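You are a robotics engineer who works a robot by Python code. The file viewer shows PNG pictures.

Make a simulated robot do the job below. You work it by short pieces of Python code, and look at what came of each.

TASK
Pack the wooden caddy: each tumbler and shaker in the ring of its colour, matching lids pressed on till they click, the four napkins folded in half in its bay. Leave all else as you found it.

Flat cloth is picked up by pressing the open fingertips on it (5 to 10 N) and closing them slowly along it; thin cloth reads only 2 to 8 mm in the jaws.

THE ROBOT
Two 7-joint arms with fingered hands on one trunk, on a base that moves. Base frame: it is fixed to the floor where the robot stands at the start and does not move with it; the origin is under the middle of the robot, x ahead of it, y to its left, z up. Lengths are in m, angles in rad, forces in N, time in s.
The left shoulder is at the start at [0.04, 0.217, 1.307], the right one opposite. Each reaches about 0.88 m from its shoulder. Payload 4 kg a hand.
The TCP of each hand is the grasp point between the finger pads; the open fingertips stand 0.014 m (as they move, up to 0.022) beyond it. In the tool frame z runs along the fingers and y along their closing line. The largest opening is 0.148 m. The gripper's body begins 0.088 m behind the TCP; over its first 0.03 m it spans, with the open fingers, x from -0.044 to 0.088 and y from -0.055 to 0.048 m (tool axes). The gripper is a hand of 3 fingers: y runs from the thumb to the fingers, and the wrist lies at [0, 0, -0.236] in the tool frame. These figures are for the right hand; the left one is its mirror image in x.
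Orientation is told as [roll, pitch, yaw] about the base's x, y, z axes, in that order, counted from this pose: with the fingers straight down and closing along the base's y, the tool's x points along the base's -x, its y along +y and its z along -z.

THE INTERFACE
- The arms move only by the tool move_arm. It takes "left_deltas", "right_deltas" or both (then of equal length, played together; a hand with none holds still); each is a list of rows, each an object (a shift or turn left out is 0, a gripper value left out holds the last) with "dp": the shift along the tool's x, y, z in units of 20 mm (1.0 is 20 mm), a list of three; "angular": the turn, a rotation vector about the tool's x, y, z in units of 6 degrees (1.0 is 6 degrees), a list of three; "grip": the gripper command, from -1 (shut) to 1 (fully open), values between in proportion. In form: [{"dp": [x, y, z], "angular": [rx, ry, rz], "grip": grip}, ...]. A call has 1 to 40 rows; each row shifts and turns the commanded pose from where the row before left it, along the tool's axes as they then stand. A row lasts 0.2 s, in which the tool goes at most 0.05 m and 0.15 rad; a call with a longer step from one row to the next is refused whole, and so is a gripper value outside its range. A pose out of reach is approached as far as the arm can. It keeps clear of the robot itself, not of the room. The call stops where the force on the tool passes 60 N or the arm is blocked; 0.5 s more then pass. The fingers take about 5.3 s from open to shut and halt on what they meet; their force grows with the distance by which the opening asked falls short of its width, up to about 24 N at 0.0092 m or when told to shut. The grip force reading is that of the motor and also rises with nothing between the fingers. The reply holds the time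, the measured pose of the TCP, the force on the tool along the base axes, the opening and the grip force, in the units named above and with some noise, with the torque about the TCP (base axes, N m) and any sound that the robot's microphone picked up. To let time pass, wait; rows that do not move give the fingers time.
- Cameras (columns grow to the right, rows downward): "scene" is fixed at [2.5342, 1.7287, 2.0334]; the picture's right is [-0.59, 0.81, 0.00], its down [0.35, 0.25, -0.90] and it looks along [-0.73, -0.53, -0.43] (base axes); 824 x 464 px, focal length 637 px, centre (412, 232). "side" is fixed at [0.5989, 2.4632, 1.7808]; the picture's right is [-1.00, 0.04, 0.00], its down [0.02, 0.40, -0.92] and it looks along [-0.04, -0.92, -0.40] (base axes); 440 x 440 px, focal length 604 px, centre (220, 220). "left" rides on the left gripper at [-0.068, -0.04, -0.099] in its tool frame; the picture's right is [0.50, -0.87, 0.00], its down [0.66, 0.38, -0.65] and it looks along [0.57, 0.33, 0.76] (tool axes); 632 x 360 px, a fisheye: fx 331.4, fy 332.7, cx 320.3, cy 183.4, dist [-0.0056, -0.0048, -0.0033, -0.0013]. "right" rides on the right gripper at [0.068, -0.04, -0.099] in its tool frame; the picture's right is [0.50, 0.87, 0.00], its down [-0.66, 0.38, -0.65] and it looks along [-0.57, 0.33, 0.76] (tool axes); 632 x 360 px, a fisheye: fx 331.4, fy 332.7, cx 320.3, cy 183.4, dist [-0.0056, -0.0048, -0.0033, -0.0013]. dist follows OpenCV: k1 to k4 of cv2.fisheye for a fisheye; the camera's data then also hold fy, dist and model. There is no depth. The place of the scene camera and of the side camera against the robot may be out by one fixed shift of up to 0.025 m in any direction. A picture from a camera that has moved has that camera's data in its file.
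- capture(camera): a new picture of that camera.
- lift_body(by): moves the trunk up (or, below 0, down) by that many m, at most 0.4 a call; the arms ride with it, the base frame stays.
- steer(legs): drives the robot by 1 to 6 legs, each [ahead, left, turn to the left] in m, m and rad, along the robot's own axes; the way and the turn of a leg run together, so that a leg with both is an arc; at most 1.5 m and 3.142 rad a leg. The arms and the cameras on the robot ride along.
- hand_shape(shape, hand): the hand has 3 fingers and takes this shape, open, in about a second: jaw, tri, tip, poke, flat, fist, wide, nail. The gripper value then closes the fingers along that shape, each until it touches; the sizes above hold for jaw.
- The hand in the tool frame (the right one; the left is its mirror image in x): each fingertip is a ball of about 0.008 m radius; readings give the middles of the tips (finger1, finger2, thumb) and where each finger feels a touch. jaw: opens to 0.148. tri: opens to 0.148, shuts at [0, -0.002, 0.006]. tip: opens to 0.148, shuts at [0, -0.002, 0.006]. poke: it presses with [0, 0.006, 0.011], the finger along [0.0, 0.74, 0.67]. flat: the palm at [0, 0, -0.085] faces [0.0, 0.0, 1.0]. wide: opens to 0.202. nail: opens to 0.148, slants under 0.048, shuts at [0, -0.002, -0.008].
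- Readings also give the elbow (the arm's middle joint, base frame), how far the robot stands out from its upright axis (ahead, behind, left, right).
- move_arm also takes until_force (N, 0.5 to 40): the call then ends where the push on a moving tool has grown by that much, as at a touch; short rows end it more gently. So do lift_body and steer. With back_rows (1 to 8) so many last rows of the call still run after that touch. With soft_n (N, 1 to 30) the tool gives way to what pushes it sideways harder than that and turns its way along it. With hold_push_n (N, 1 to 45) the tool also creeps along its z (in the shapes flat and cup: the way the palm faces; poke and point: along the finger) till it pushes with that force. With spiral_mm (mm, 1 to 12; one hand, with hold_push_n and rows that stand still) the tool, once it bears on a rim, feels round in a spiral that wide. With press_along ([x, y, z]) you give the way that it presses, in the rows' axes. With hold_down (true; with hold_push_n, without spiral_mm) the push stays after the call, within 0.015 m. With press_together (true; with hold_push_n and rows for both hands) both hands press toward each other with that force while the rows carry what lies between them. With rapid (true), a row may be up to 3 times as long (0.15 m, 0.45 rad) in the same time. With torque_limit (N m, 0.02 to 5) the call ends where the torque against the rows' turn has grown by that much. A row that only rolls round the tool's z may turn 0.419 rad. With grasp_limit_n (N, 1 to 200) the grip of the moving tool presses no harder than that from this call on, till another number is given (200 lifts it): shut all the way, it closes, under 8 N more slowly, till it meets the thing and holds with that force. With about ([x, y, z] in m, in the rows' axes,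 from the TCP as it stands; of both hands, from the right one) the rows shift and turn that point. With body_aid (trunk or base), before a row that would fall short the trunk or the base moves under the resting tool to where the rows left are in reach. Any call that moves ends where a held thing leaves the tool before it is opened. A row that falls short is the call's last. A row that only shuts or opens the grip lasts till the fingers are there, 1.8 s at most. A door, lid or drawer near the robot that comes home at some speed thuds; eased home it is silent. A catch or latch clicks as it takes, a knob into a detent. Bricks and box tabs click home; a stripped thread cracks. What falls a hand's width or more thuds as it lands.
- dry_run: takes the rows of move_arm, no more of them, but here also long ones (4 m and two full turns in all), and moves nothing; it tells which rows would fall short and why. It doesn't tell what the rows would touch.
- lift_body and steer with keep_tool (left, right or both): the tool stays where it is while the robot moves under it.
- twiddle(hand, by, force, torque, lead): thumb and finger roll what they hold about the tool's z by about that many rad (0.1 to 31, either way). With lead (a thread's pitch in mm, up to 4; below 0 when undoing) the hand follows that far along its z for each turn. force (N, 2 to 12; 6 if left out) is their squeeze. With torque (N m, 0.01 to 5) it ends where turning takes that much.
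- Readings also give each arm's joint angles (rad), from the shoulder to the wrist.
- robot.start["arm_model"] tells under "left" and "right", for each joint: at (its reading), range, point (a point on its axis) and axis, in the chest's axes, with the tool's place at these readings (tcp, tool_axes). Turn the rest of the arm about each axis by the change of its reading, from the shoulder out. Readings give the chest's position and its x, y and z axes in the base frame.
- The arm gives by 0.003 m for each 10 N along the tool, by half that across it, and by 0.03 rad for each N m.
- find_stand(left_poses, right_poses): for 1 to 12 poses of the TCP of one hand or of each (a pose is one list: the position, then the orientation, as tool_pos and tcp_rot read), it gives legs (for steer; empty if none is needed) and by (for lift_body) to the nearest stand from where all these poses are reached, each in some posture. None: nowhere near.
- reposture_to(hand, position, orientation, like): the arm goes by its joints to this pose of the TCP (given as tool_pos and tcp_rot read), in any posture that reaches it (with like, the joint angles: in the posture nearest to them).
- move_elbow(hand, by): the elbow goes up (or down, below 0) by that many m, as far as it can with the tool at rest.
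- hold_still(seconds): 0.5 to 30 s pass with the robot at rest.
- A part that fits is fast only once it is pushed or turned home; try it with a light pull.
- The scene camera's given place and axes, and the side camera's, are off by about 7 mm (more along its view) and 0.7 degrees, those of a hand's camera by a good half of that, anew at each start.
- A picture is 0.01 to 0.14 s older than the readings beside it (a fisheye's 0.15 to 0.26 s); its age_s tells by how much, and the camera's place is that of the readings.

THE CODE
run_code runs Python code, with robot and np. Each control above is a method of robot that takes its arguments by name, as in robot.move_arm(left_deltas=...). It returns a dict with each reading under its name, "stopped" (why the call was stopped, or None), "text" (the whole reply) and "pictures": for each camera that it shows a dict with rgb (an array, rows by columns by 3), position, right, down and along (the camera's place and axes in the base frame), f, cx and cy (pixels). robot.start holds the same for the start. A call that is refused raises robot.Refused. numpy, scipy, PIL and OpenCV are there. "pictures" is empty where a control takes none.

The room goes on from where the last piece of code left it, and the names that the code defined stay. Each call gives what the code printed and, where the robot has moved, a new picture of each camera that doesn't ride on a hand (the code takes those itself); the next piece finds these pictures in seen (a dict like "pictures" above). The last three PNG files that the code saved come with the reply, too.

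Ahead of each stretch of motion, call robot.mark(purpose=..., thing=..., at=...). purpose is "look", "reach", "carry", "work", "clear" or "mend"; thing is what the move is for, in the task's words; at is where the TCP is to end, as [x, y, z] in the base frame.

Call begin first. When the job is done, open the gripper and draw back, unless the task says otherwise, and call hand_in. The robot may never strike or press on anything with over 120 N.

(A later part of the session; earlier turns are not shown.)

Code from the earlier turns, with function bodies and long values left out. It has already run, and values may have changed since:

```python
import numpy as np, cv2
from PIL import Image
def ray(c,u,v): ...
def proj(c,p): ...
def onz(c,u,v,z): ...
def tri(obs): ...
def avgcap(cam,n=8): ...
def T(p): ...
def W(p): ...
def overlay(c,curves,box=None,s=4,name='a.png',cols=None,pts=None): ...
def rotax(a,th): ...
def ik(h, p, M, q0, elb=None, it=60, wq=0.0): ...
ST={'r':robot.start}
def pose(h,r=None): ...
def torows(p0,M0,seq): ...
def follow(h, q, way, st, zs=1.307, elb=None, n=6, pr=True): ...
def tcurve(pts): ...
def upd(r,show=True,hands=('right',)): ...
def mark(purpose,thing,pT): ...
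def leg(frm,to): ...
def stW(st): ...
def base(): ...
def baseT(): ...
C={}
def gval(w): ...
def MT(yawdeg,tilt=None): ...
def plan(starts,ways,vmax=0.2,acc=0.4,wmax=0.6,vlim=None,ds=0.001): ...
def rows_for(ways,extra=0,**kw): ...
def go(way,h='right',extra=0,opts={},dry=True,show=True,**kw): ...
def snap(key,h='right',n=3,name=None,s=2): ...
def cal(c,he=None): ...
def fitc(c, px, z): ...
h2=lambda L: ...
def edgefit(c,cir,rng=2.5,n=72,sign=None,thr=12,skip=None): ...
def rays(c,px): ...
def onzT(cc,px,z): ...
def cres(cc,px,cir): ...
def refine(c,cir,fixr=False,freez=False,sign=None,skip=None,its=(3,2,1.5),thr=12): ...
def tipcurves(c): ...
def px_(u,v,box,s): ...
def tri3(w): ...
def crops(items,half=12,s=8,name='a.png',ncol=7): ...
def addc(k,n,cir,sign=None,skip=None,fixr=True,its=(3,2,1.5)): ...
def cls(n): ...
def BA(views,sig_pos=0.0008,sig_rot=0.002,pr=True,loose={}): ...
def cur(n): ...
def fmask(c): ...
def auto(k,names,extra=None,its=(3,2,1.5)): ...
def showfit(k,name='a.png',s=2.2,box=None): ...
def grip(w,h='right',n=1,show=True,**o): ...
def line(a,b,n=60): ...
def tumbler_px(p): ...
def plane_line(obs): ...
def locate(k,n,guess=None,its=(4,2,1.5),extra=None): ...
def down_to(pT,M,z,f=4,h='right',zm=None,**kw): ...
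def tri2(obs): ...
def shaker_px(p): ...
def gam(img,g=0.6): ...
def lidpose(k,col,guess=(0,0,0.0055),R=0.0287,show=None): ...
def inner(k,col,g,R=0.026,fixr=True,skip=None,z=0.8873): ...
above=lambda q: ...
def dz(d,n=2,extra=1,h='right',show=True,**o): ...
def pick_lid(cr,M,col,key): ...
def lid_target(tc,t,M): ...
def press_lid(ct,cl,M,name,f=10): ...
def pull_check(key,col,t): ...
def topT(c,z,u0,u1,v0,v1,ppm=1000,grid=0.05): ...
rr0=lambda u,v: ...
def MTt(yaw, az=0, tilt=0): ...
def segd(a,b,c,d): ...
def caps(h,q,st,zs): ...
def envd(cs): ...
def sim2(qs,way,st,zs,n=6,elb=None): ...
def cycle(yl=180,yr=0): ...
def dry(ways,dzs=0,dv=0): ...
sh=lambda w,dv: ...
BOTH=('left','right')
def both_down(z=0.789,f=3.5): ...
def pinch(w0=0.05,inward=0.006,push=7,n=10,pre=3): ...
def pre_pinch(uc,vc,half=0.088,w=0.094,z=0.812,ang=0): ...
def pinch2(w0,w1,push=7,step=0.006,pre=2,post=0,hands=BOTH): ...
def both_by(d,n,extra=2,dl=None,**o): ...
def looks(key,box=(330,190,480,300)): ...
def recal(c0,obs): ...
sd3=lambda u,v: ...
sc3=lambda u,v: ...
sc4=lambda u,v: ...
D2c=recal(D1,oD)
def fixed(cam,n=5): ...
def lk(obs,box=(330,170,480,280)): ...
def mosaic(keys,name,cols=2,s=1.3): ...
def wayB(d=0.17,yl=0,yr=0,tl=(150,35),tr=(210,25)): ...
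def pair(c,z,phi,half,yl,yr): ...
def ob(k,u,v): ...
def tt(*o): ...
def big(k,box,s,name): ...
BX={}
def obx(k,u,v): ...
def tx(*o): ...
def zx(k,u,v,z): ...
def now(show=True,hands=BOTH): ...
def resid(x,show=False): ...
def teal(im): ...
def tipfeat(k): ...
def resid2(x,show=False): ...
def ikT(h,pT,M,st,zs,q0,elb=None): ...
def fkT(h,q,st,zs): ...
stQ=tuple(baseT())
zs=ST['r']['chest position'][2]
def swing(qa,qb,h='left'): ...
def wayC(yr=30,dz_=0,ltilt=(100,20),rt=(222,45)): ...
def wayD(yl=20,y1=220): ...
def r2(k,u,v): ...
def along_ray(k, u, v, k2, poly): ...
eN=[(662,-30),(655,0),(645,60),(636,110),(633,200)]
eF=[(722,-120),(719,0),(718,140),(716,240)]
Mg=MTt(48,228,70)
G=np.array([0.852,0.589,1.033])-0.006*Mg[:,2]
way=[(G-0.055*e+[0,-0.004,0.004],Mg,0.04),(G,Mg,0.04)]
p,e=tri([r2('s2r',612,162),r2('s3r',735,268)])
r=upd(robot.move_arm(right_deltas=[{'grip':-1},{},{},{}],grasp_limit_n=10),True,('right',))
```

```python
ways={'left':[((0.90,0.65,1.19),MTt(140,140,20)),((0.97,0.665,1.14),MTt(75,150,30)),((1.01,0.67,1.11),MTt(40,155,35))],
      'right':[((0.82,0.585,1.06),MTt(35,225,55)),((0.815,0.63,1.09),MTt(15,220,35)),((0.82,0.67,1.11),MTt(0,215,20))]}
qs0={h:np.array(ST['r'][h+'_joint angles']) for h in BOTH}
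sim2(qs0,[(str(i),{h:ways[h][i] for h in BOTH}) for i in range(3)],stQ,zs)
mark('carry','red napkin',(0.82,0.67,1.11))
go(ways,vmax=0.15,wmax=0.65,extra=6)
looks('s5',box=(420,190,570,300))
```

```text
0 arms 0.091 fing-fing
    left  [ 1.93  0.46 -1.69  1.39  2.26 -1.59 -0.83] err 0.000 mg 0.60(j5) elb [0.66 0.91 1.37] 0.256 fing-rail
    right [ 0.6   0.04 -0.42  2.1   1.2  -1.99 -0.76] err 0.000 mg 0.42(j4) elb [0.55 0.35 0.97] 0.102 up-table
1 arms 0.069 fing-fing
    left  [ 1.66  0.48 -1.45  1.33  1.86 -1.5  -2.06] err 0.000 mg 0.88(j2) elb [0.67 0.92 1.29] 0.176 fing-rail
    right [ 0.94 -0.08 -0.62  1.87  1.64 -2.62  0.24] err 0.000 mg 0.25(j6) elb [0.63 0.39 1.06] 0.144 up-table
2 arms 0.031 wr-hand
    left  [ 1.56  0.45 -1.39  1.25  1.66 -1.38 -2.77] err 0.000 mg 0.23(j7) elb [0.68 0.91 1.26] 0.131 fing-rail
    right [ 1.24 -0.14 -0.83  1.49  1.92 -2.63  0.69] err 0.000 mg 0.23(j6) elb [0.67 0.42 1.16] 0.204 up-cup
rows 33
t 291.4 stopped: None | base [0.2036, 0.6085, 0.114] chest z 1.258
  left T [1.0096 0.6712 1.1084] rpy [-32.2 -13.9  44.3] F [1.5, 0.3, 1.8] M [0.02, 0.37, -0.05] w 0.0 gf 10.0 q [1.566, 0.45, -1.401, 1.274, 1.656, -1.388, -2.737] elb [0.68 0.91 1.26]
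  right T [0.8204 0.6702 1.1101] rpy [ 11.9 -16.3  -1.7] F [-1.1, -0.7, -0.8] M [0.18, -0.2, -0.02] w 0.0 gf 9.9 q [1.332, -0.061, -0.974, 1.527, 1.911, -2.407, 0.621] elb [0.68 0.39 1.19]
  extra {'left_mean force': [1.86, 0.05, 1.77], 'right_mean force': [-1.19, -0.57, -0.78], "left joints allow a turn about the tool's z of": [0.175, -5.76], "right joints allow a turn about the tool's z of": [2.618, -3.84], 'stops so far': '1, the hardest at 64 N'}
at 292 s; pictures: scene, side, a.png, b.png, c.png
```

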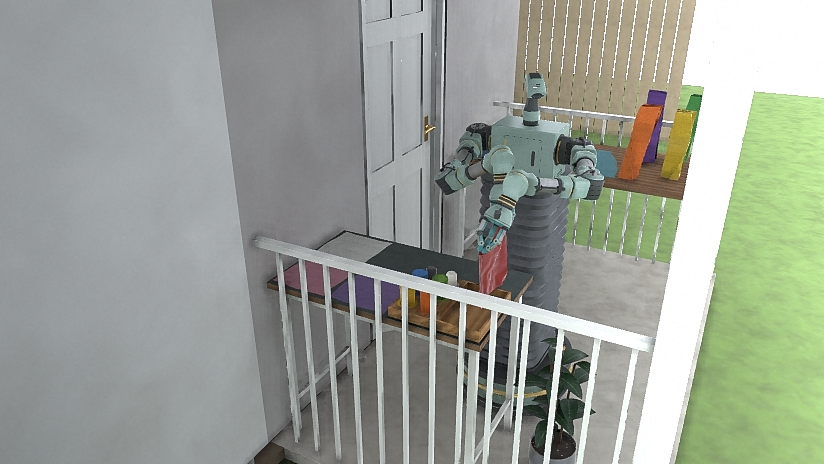

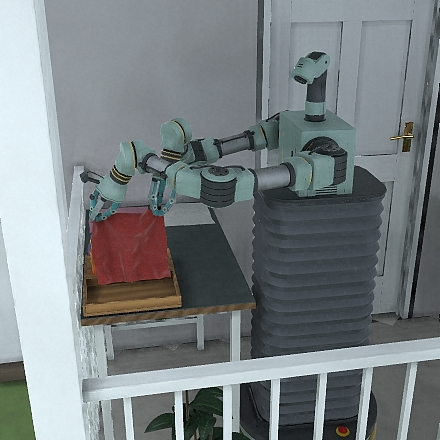

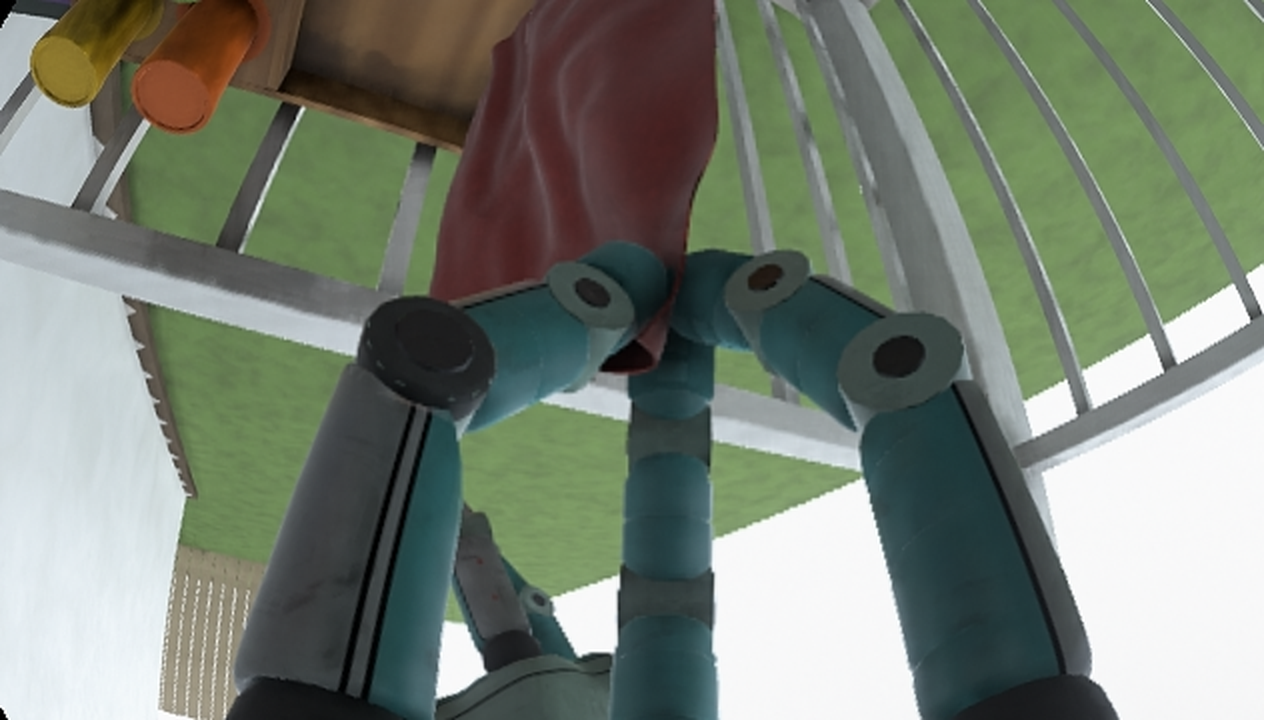

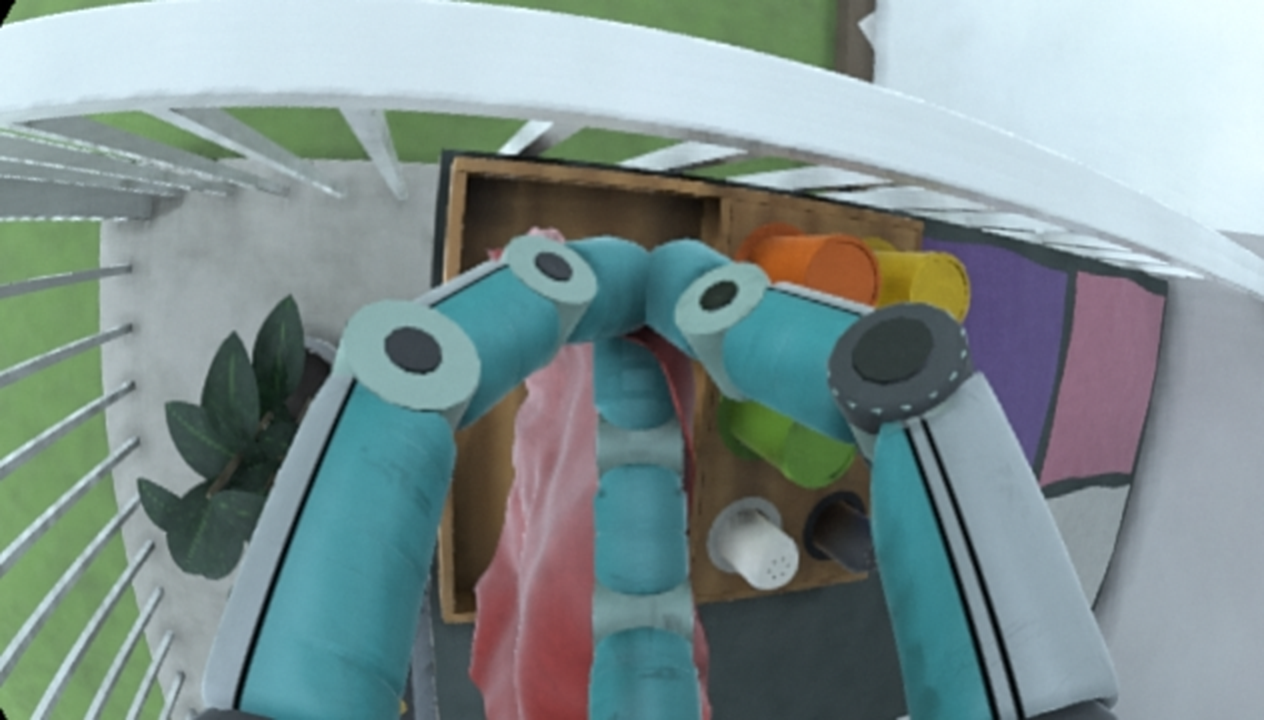

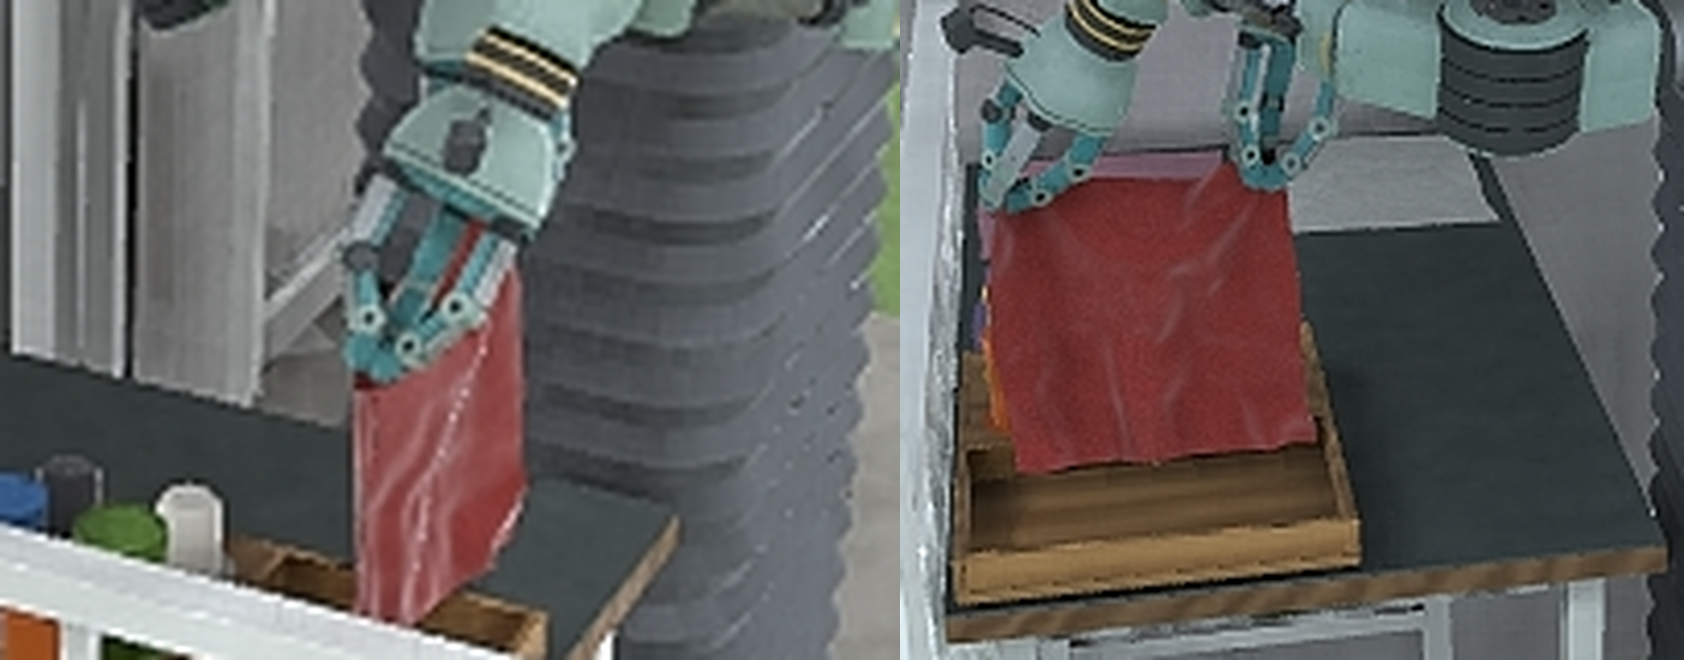

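```python
snap('s6l','left',n=4); snap('s6r',n=4); C['s6s']=avgcap('scene',8); C['s6d']=avgcap('side',8)
big('s6s',(465,220,525,310),10,'x.png'); big('s6d',(80,195,190,320),8,'y.png')
a=np.array(Image.open('x.png'));b=np.array(Image.open('y.png'))
Image.fromarray(np.hstack([np.pad(a,((0,100),(0,0),(0,0))),b])).save('c.png'); BX['s6d']=((80-600/8,195,190,320),8)
big('s6l',(200,60,400,360),4,'b.png'); big('s6r',(200,0,400,200),5,'a.png')
```

```text
at 292 s; pictures: c.png, b.png, a.png
```

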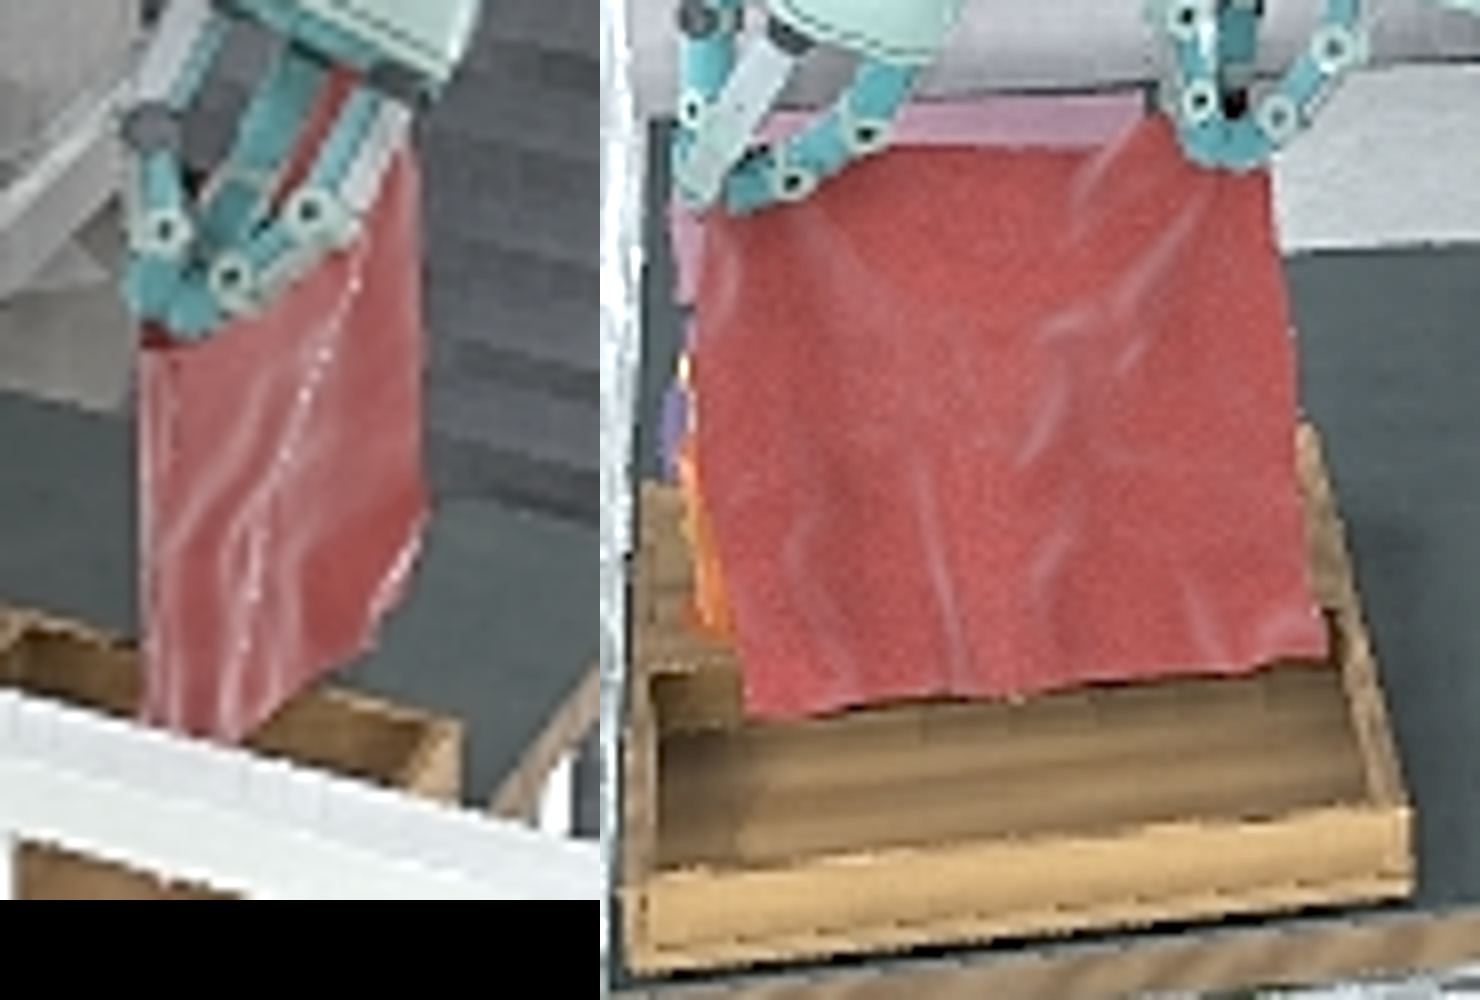

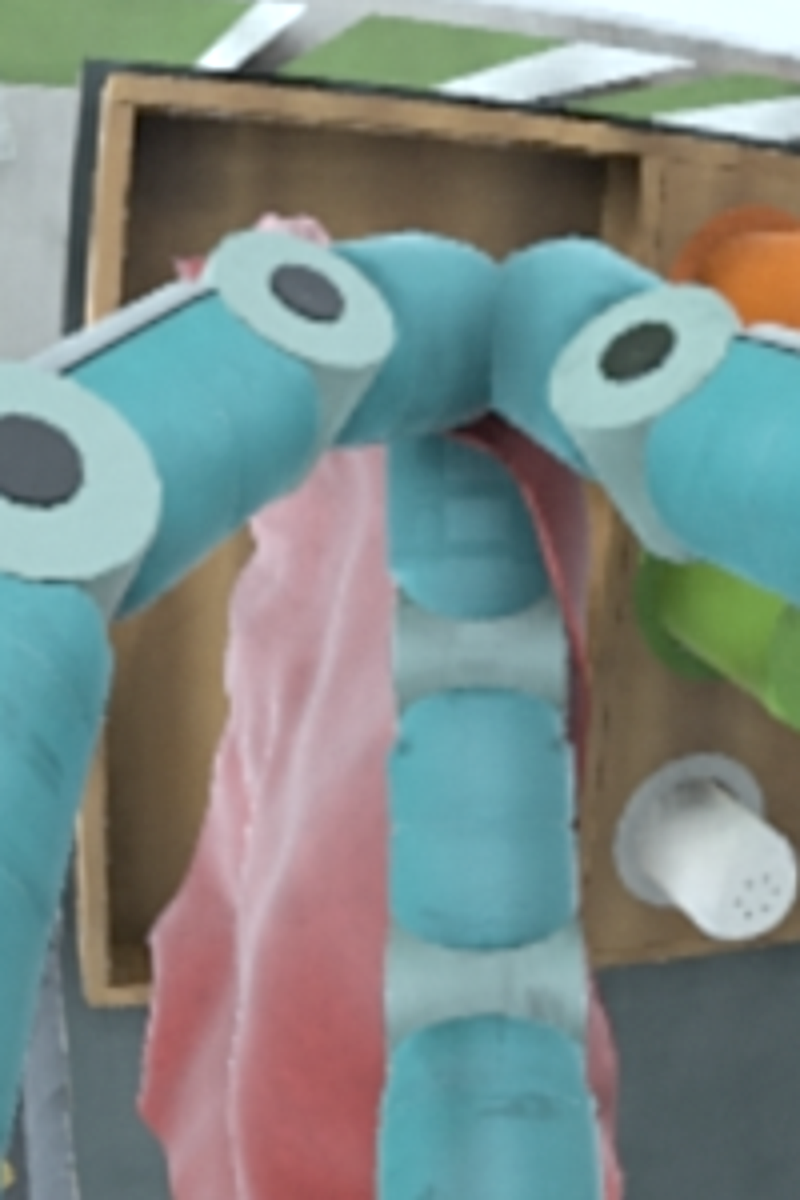

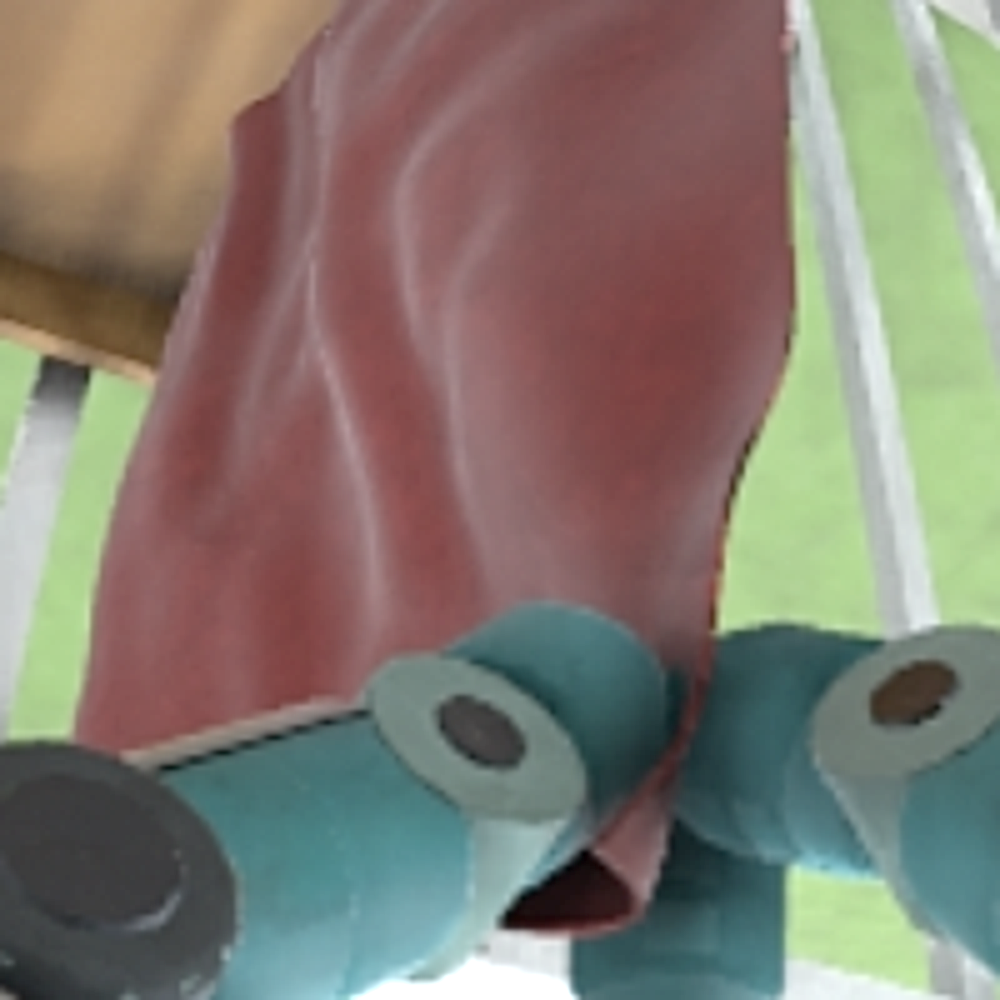

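```python
print('far bottom',tx(('s6d',748,718),('s6l',178,262),('s6r',232,122)),tx(('s6d',748,718),('s6r',232,122)))
print('near bottom',tx(('s6d',1327,655),('s6l',152,940),('s6s',368,650)),tx(('s6d',1327,655),('s6s',368,650)))
print('near bulge',tx(('s6s',428,505),('s6l',140,1100)))
def onv(k,u,v,v0):
    o,d=ray(*obx(k,u,v)); o=T(o);d=T(d); return np.round(o+d*(v0-o[1])/d[1],3).tolist()
for n,(u,v) in dict(farTop=(705,215),farMid=(690,380),nearTop=(1272,175),nearMid=(1297,400),topMid=(1000,146),topNear=(1148,112)).items(): print(n,onv('s6d',u,v,0.67))
for h in BOTH: print(h,np.round((proj(D2c,pose(h)[0]+pose(h)[1]@[0,0,0.007])+.5-BX['s6d'][0][:2])*8))
th=np.array([[0.774,0.524],[1.062,0.524],[1.062,0.689],[0.774,0.689]])
def rect(P,z,n=12): return W(np.concatenate([np.c_[np.linspace(P[i],P[(i+1)%4],n),np.full(n,z)] for i in range(4)]))
BAY=th
overlay(cal(C['s6l']),[rect(BAY,0.8205),rect(BAY,0.79)],box=(200,60,400,360),s=3,name='a.png')
dd=dict(D2c); dd['rgb']=C['s6d']['rgb']; overlay(dd,[rect(BAY,0.8205),rect(BAY,0.79)],box=(80,195,190,320),s=7,name='b.png');
```

```text
far bottom ([1.002, 0.658, 0.839], 26.6) ([0.994, 0.647, 0.84], 19.9)
near bottom ([0.804, 0.673, 0.869], 8.6) ([0.795, 0.667, 0.868], 2.4)
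near bulge ([0.798, 0.689, 0.927], 0.8)
farTop [1.016, 0.67, 1.085]
farMid [1.028, 0.67, 1.019]
nearTop [0.806, 0.67, 1.084]
nearMid [0.801, 0.67, 0.99]
topMid [0.907, 0.67, 1.104]
topNear [0.852, 0.67, 1.113]
left [710. 171.]
right [1229.  133.]
at 292 s; pictures: a.png, b.png
```

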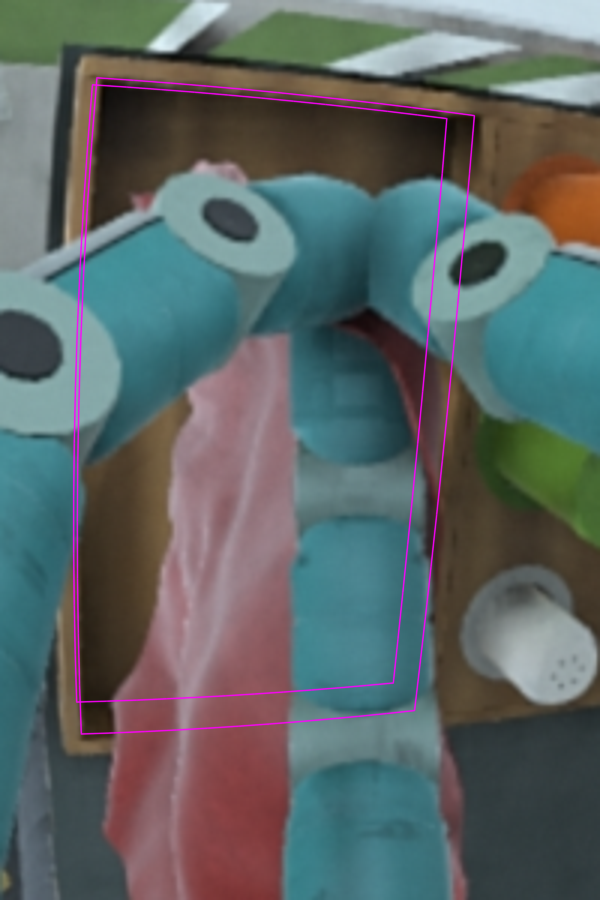

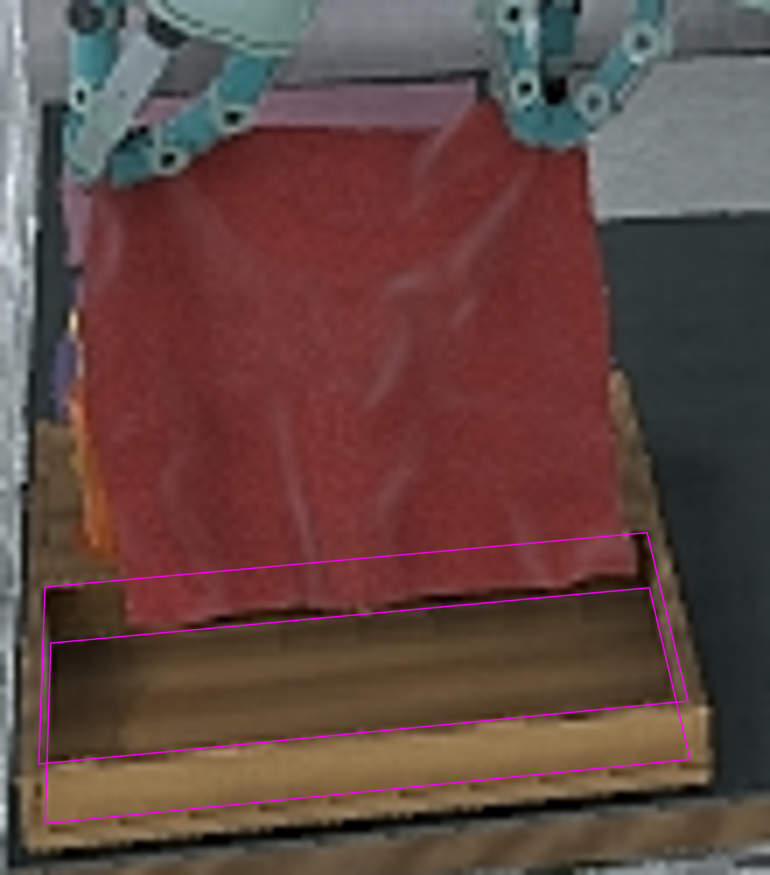

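```python
def sfold(pts,uL,uR,ML_,MR_):
    return {'left':[((uL,v,z),ML_) for v,z in pts],'right':[((uR,v,z),MR_) for v,z in pts]}
MLb,MRb=MTt(44,152,40),MTt(0,215,19)
w1=sfold([(0.674,1.06),(0.664,1.03),(0.622,0.985),(0.582,0.928)],1.02,0.816,MLb,MRb)
w2=sfold([(0.592,0.905),(0.628,0.878),(0.648,0.845),(0.652,0.83)],1.02,0.816,MLb,MRb)
qs0={h:np.array(ST['r'][h+'_joint angles']) for h in BOTH}
print(dry({h:w1[h]+w2[h] for h in BOTH})[:300])
sim2(qs0,[(str(i),{h:(w1[h]+w2[h])[i] for h in BOTH}) for i in (0,3,5,7)],stQ,zs)
mark('work','red napkin: lay and fold it in the bay',(0.816,0.652,0.83))
go(w1,vmax=0.07,extra=3)
looks('s7',box=(420,210,570,320))
```

```text
every row is in reach
left fingertips at the last pose, as now bent (base frame): [[0.922, 0.795, 0.825], [0.913, 0.786, 0.82], [0.923, 0.785, 0.829]]
right fingertips at the last pose, as now bent (base frame): [[0.71, 0.767, 0.823], [0.72, 0.769, 0.825], [0.717, 0.755, 0.822]]
0 arms 0.031 wr-hand
    left  [ 1.43  0.49 -1.37  1.27  1.51 -1.18 -2.77] err 0.000 mg 0.23(j7) elb [0.67 0.92 1.22] 0.081 fing-rail
    right [ 1.21 -0.09 -0.97  1.5   1.77 -2.38  0.55] err 0.000 mg 0.31(j2) elb [0.67 0.4  1.15] 0.223 fing-cup
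3 arms 0.035 wr-hand
    left  [ 1.24  0.24 -1.43  1.05  1.22 -0.95 -2.74] err 0.000 mg 0.27(j7) elb [0.68 0.84 1.15] 0.023 fing-rail
    right [ 0.87  0.12 -0.89  1.66  1.45 -2.2   0.22] err 0.000 mg 0.52(j2) elb [0.61 0.33 1.04] 0.072 fing-cup
5 arms 0.035 wr-hand
    left  [ 1.16  0.3  -1.43  1.    1.21 -0.82 -2.87] err 0.000 mg 0.13(j7) elb [0.67 0.86 1.12] 0.023 fing-rail
    right [ 0.81  0.01 -0.94  1.5   1.23 -2.02  0.09] err 0.000 mg 0.41(j2) elb [0.6  0.37 1.02] 0.071 fing-cup
7 arms 0.035 wr-hand
    left  [ 1.15  0.29 -1.57  0.87  1.3  -0.62 -2.99] err 0.002 mg 0.01(j7) elb [0.66 0.86 1.11] 0.023 fing-rail
    right [ 0.77 -0.05 -0.98  1.35  1.07 -1.83 -0.03] err 0.000 mg 0.35(j2) elb [0.59 0.39 1.01] 0.055 hand-table
rows 20
t 295.9 stopped: None | base [0.2036, 0.6085, 0.114] chest z 1.259
  left T [1.019  0.5808 0.9291] rpy [-38.7 -11.4  48. ] F [2.3, 0.4, 2.2] M [0.07, 0.52, -0.1] w 0.0 gf 10.5 q [1.239, 0.248, -1.419, 1.08, 1.199, -0.974, -2.698] elb [0.68 0.84 1.14]
  right T [0.8156 0.5815 0.9281] rpy [ 11.4 -15.4  -1.5] F [-1.2, 0.1, 0.1] M [0.03, -0.18, -0.04] w 0.0 gf 9.2 q [0.867, 0.136, -0.901, 1.689, 1.464, -2.203, 0.237] elb [0.61 0.32 1.04]
  extra {'left_mean force': [2.38, 0.36, 2.12], 'right_mean force': [-0.85, 0.11, 0.01], "left joints allow a turn about the tool's z of": [0.349, -6.283], "right joints allow a turn about the tool's z of": [2.793, -3.142], 'stops so far': '1, the hardest at 64 N'}
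at 296 s; pictures: scene, side, a.png, b.png, c.png
```

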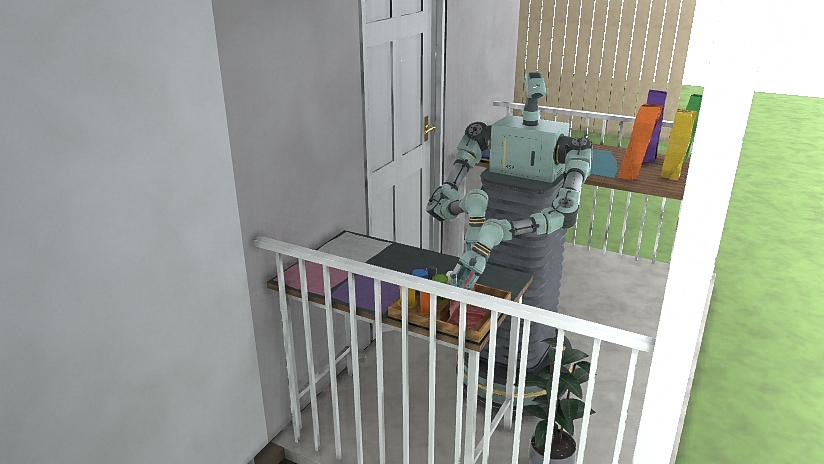

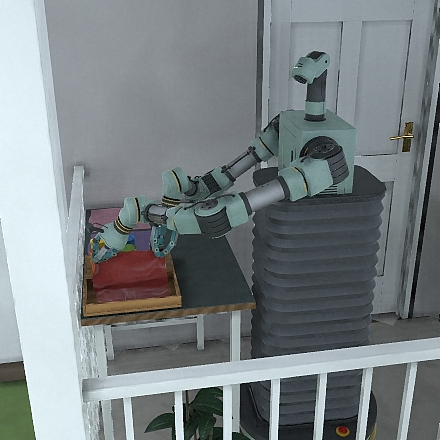

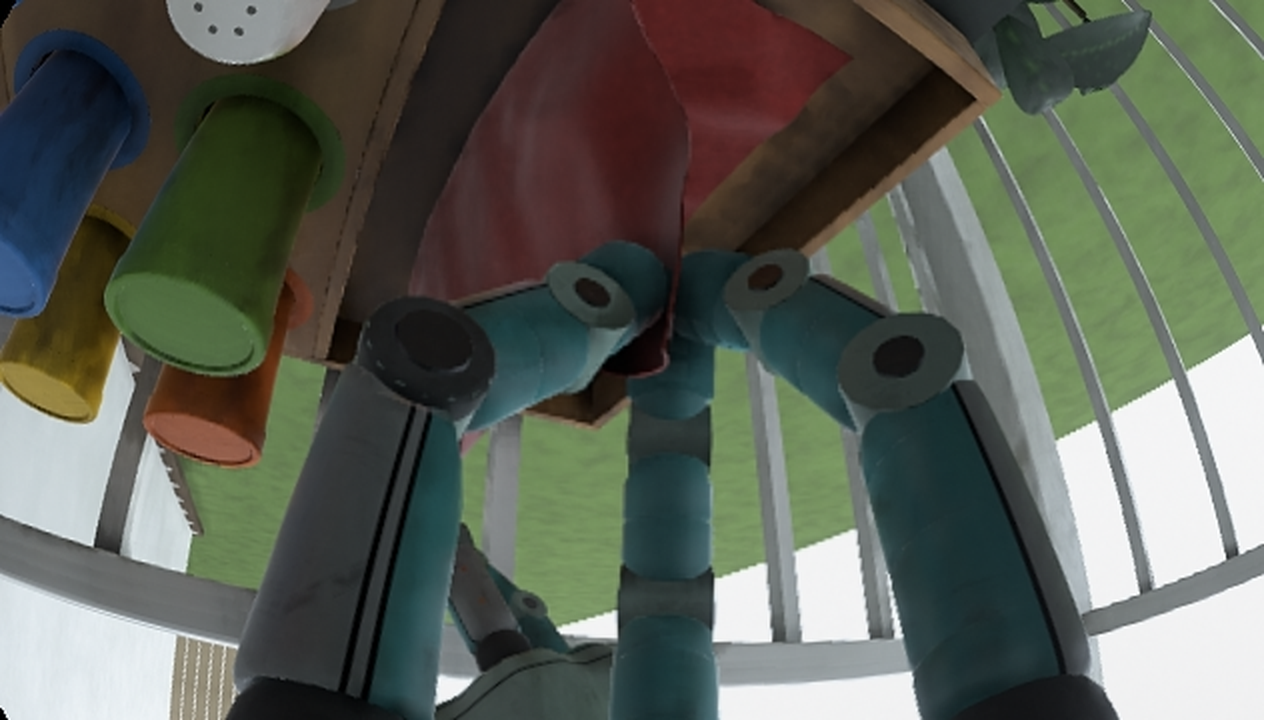

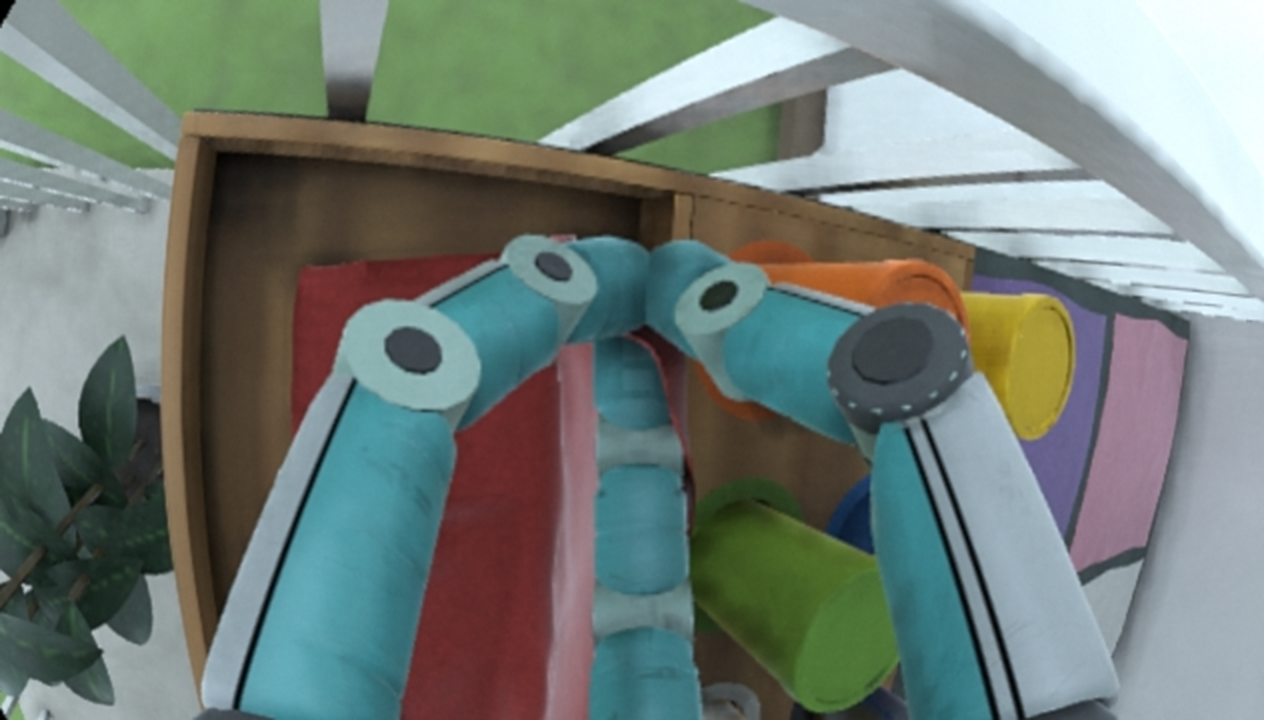

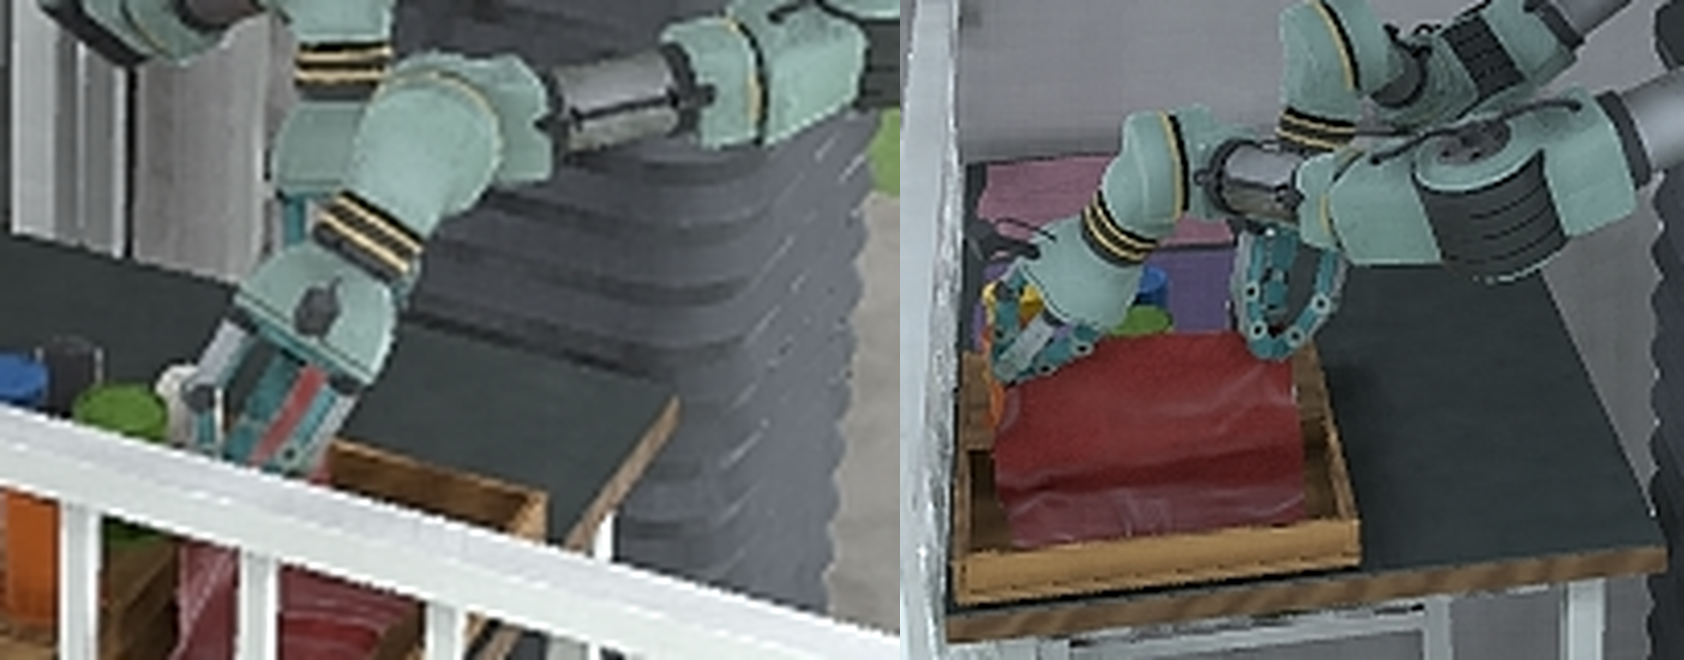

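```python
def z2(k,u,v,z): return np.round(T(onz(*r2(k,u,v),z)),3).tolist()
print('near corner',z2('s7r',852,58,0.792),'edge',z2('s7r',690,218,0.792),'side',z2('s7r',752,0,0.792))
print('far corner',z2('s7l',300,267,0.792),'edge',z2('s7l',293,430,0.792),'side',z2('s7l',495,256,0.792))
print('floor corners',z2('s7r',940,68,0.790),z2('s7l',217,153,0.79),z2('s7l',640,198,0.79))
Image.fromarray(gam(np.hstack([topT(C['s7r'],0.792,0.74,1.09,0.48,0.72,2400),topT(C['s7l'],0.792,0.74,1.09,0.48,0.72,2400)]))).save('a.png')
```

```text
near corner [0.798, 0.66, 0.792] edge [0.903, 0.658, 0.792] side [0.799, 0.615, 0.792]
far corner [1.022, 0.652, 0.792] edge [0.963, 0.652, 0.792] side [1.031, 0.579, 0.792]
floor corners [0.78, 0.693, 0.79] [1.062, 0.689, 0.79] [1.062, 0.521, 0.79]
at 296 s; pictures: a.png
```

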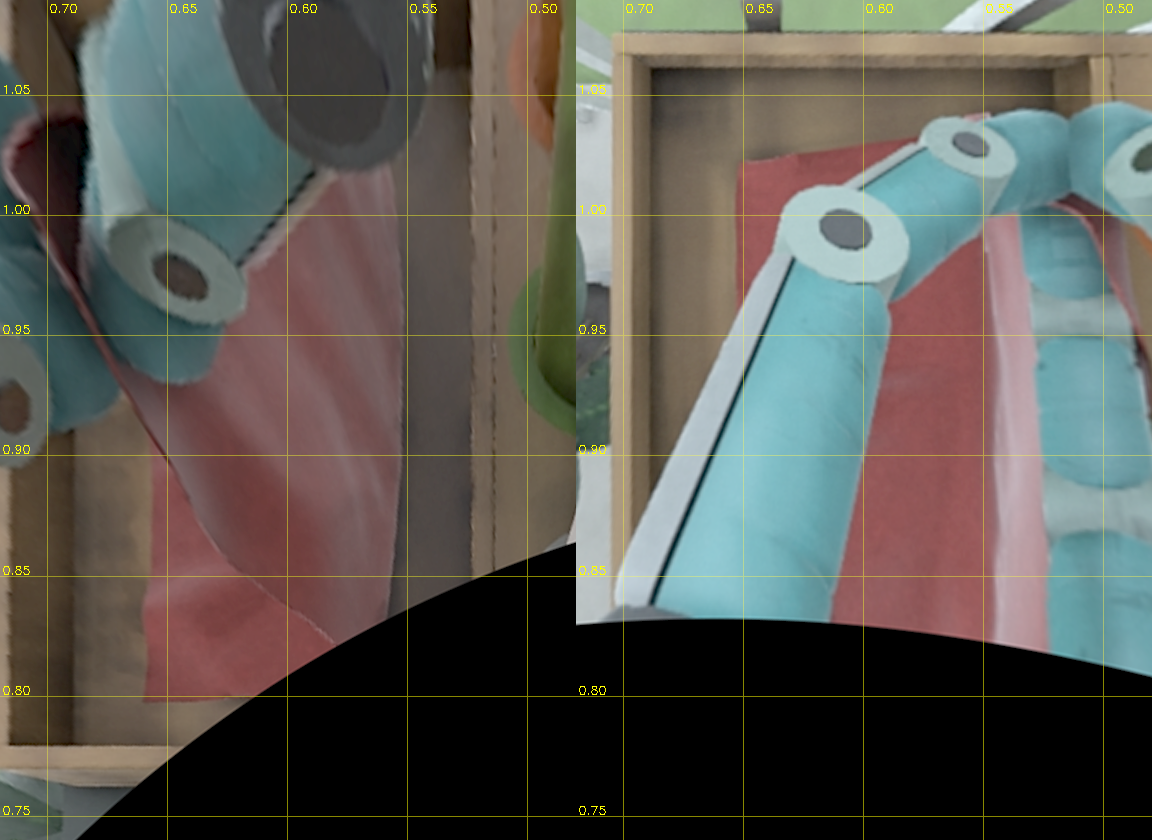

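```python
MLb=MTt(50,152,40)
w2=sfold([(0.592,0.905),(0.622,0.877),(0.639,0.846),(0.643,0.824)],1.018,0.816,MLb,MRb)
mark('work','red napkin: lay and fold it in the bay',(0.816,0.643,0.824))
go(w2,vmax=0.06,vlim=[None,None,None,0.03],extra=2)
looks('s8',box=(420,230,570,340))
```

```text
rows 15
t 299.5 stopped: None | base [0.2036, 0.6085, 0.114] chest z 1.2583
  left T [1.0182 0.6433 0.8237] rpy [-39.4  -7.6  52.6] F [2.6, 0.1, 2.4] M [0.11, 0.55, -0.09] w 0.0 gf 9.8 q [1.079, 0.278, -1.407, 0.885, 1.187, -0.705, -2.897] elb [0.66 0.85 1.09]
  right T [0.8156 0.6424 0.8238] rpy [ 10.9 -15.5  -1.4] F [-0.8, -0.8, 0.5] M [0.16, -0.09, 0.02] w 0.0 gf 9.9 q [0.75, -0.012, -0.986, 1.393, 1.075, -1.833, -0.021] elb [0.58 0.38 1.  ]
  extra {'left_mean force': [2.61, 0.19, 2.3], 'right_mean force': [-1.01, -0.44, 0.33], "left joints allow a turn about the tool's z of": [0.175, -6.283], "right joints allow a turn about the tool's z of": [1.571, -3.142], 'stops so far': '1, the hardest at 64 N'}
at 300 s; pictures: scene, side, a.png, b.png, c.png
```

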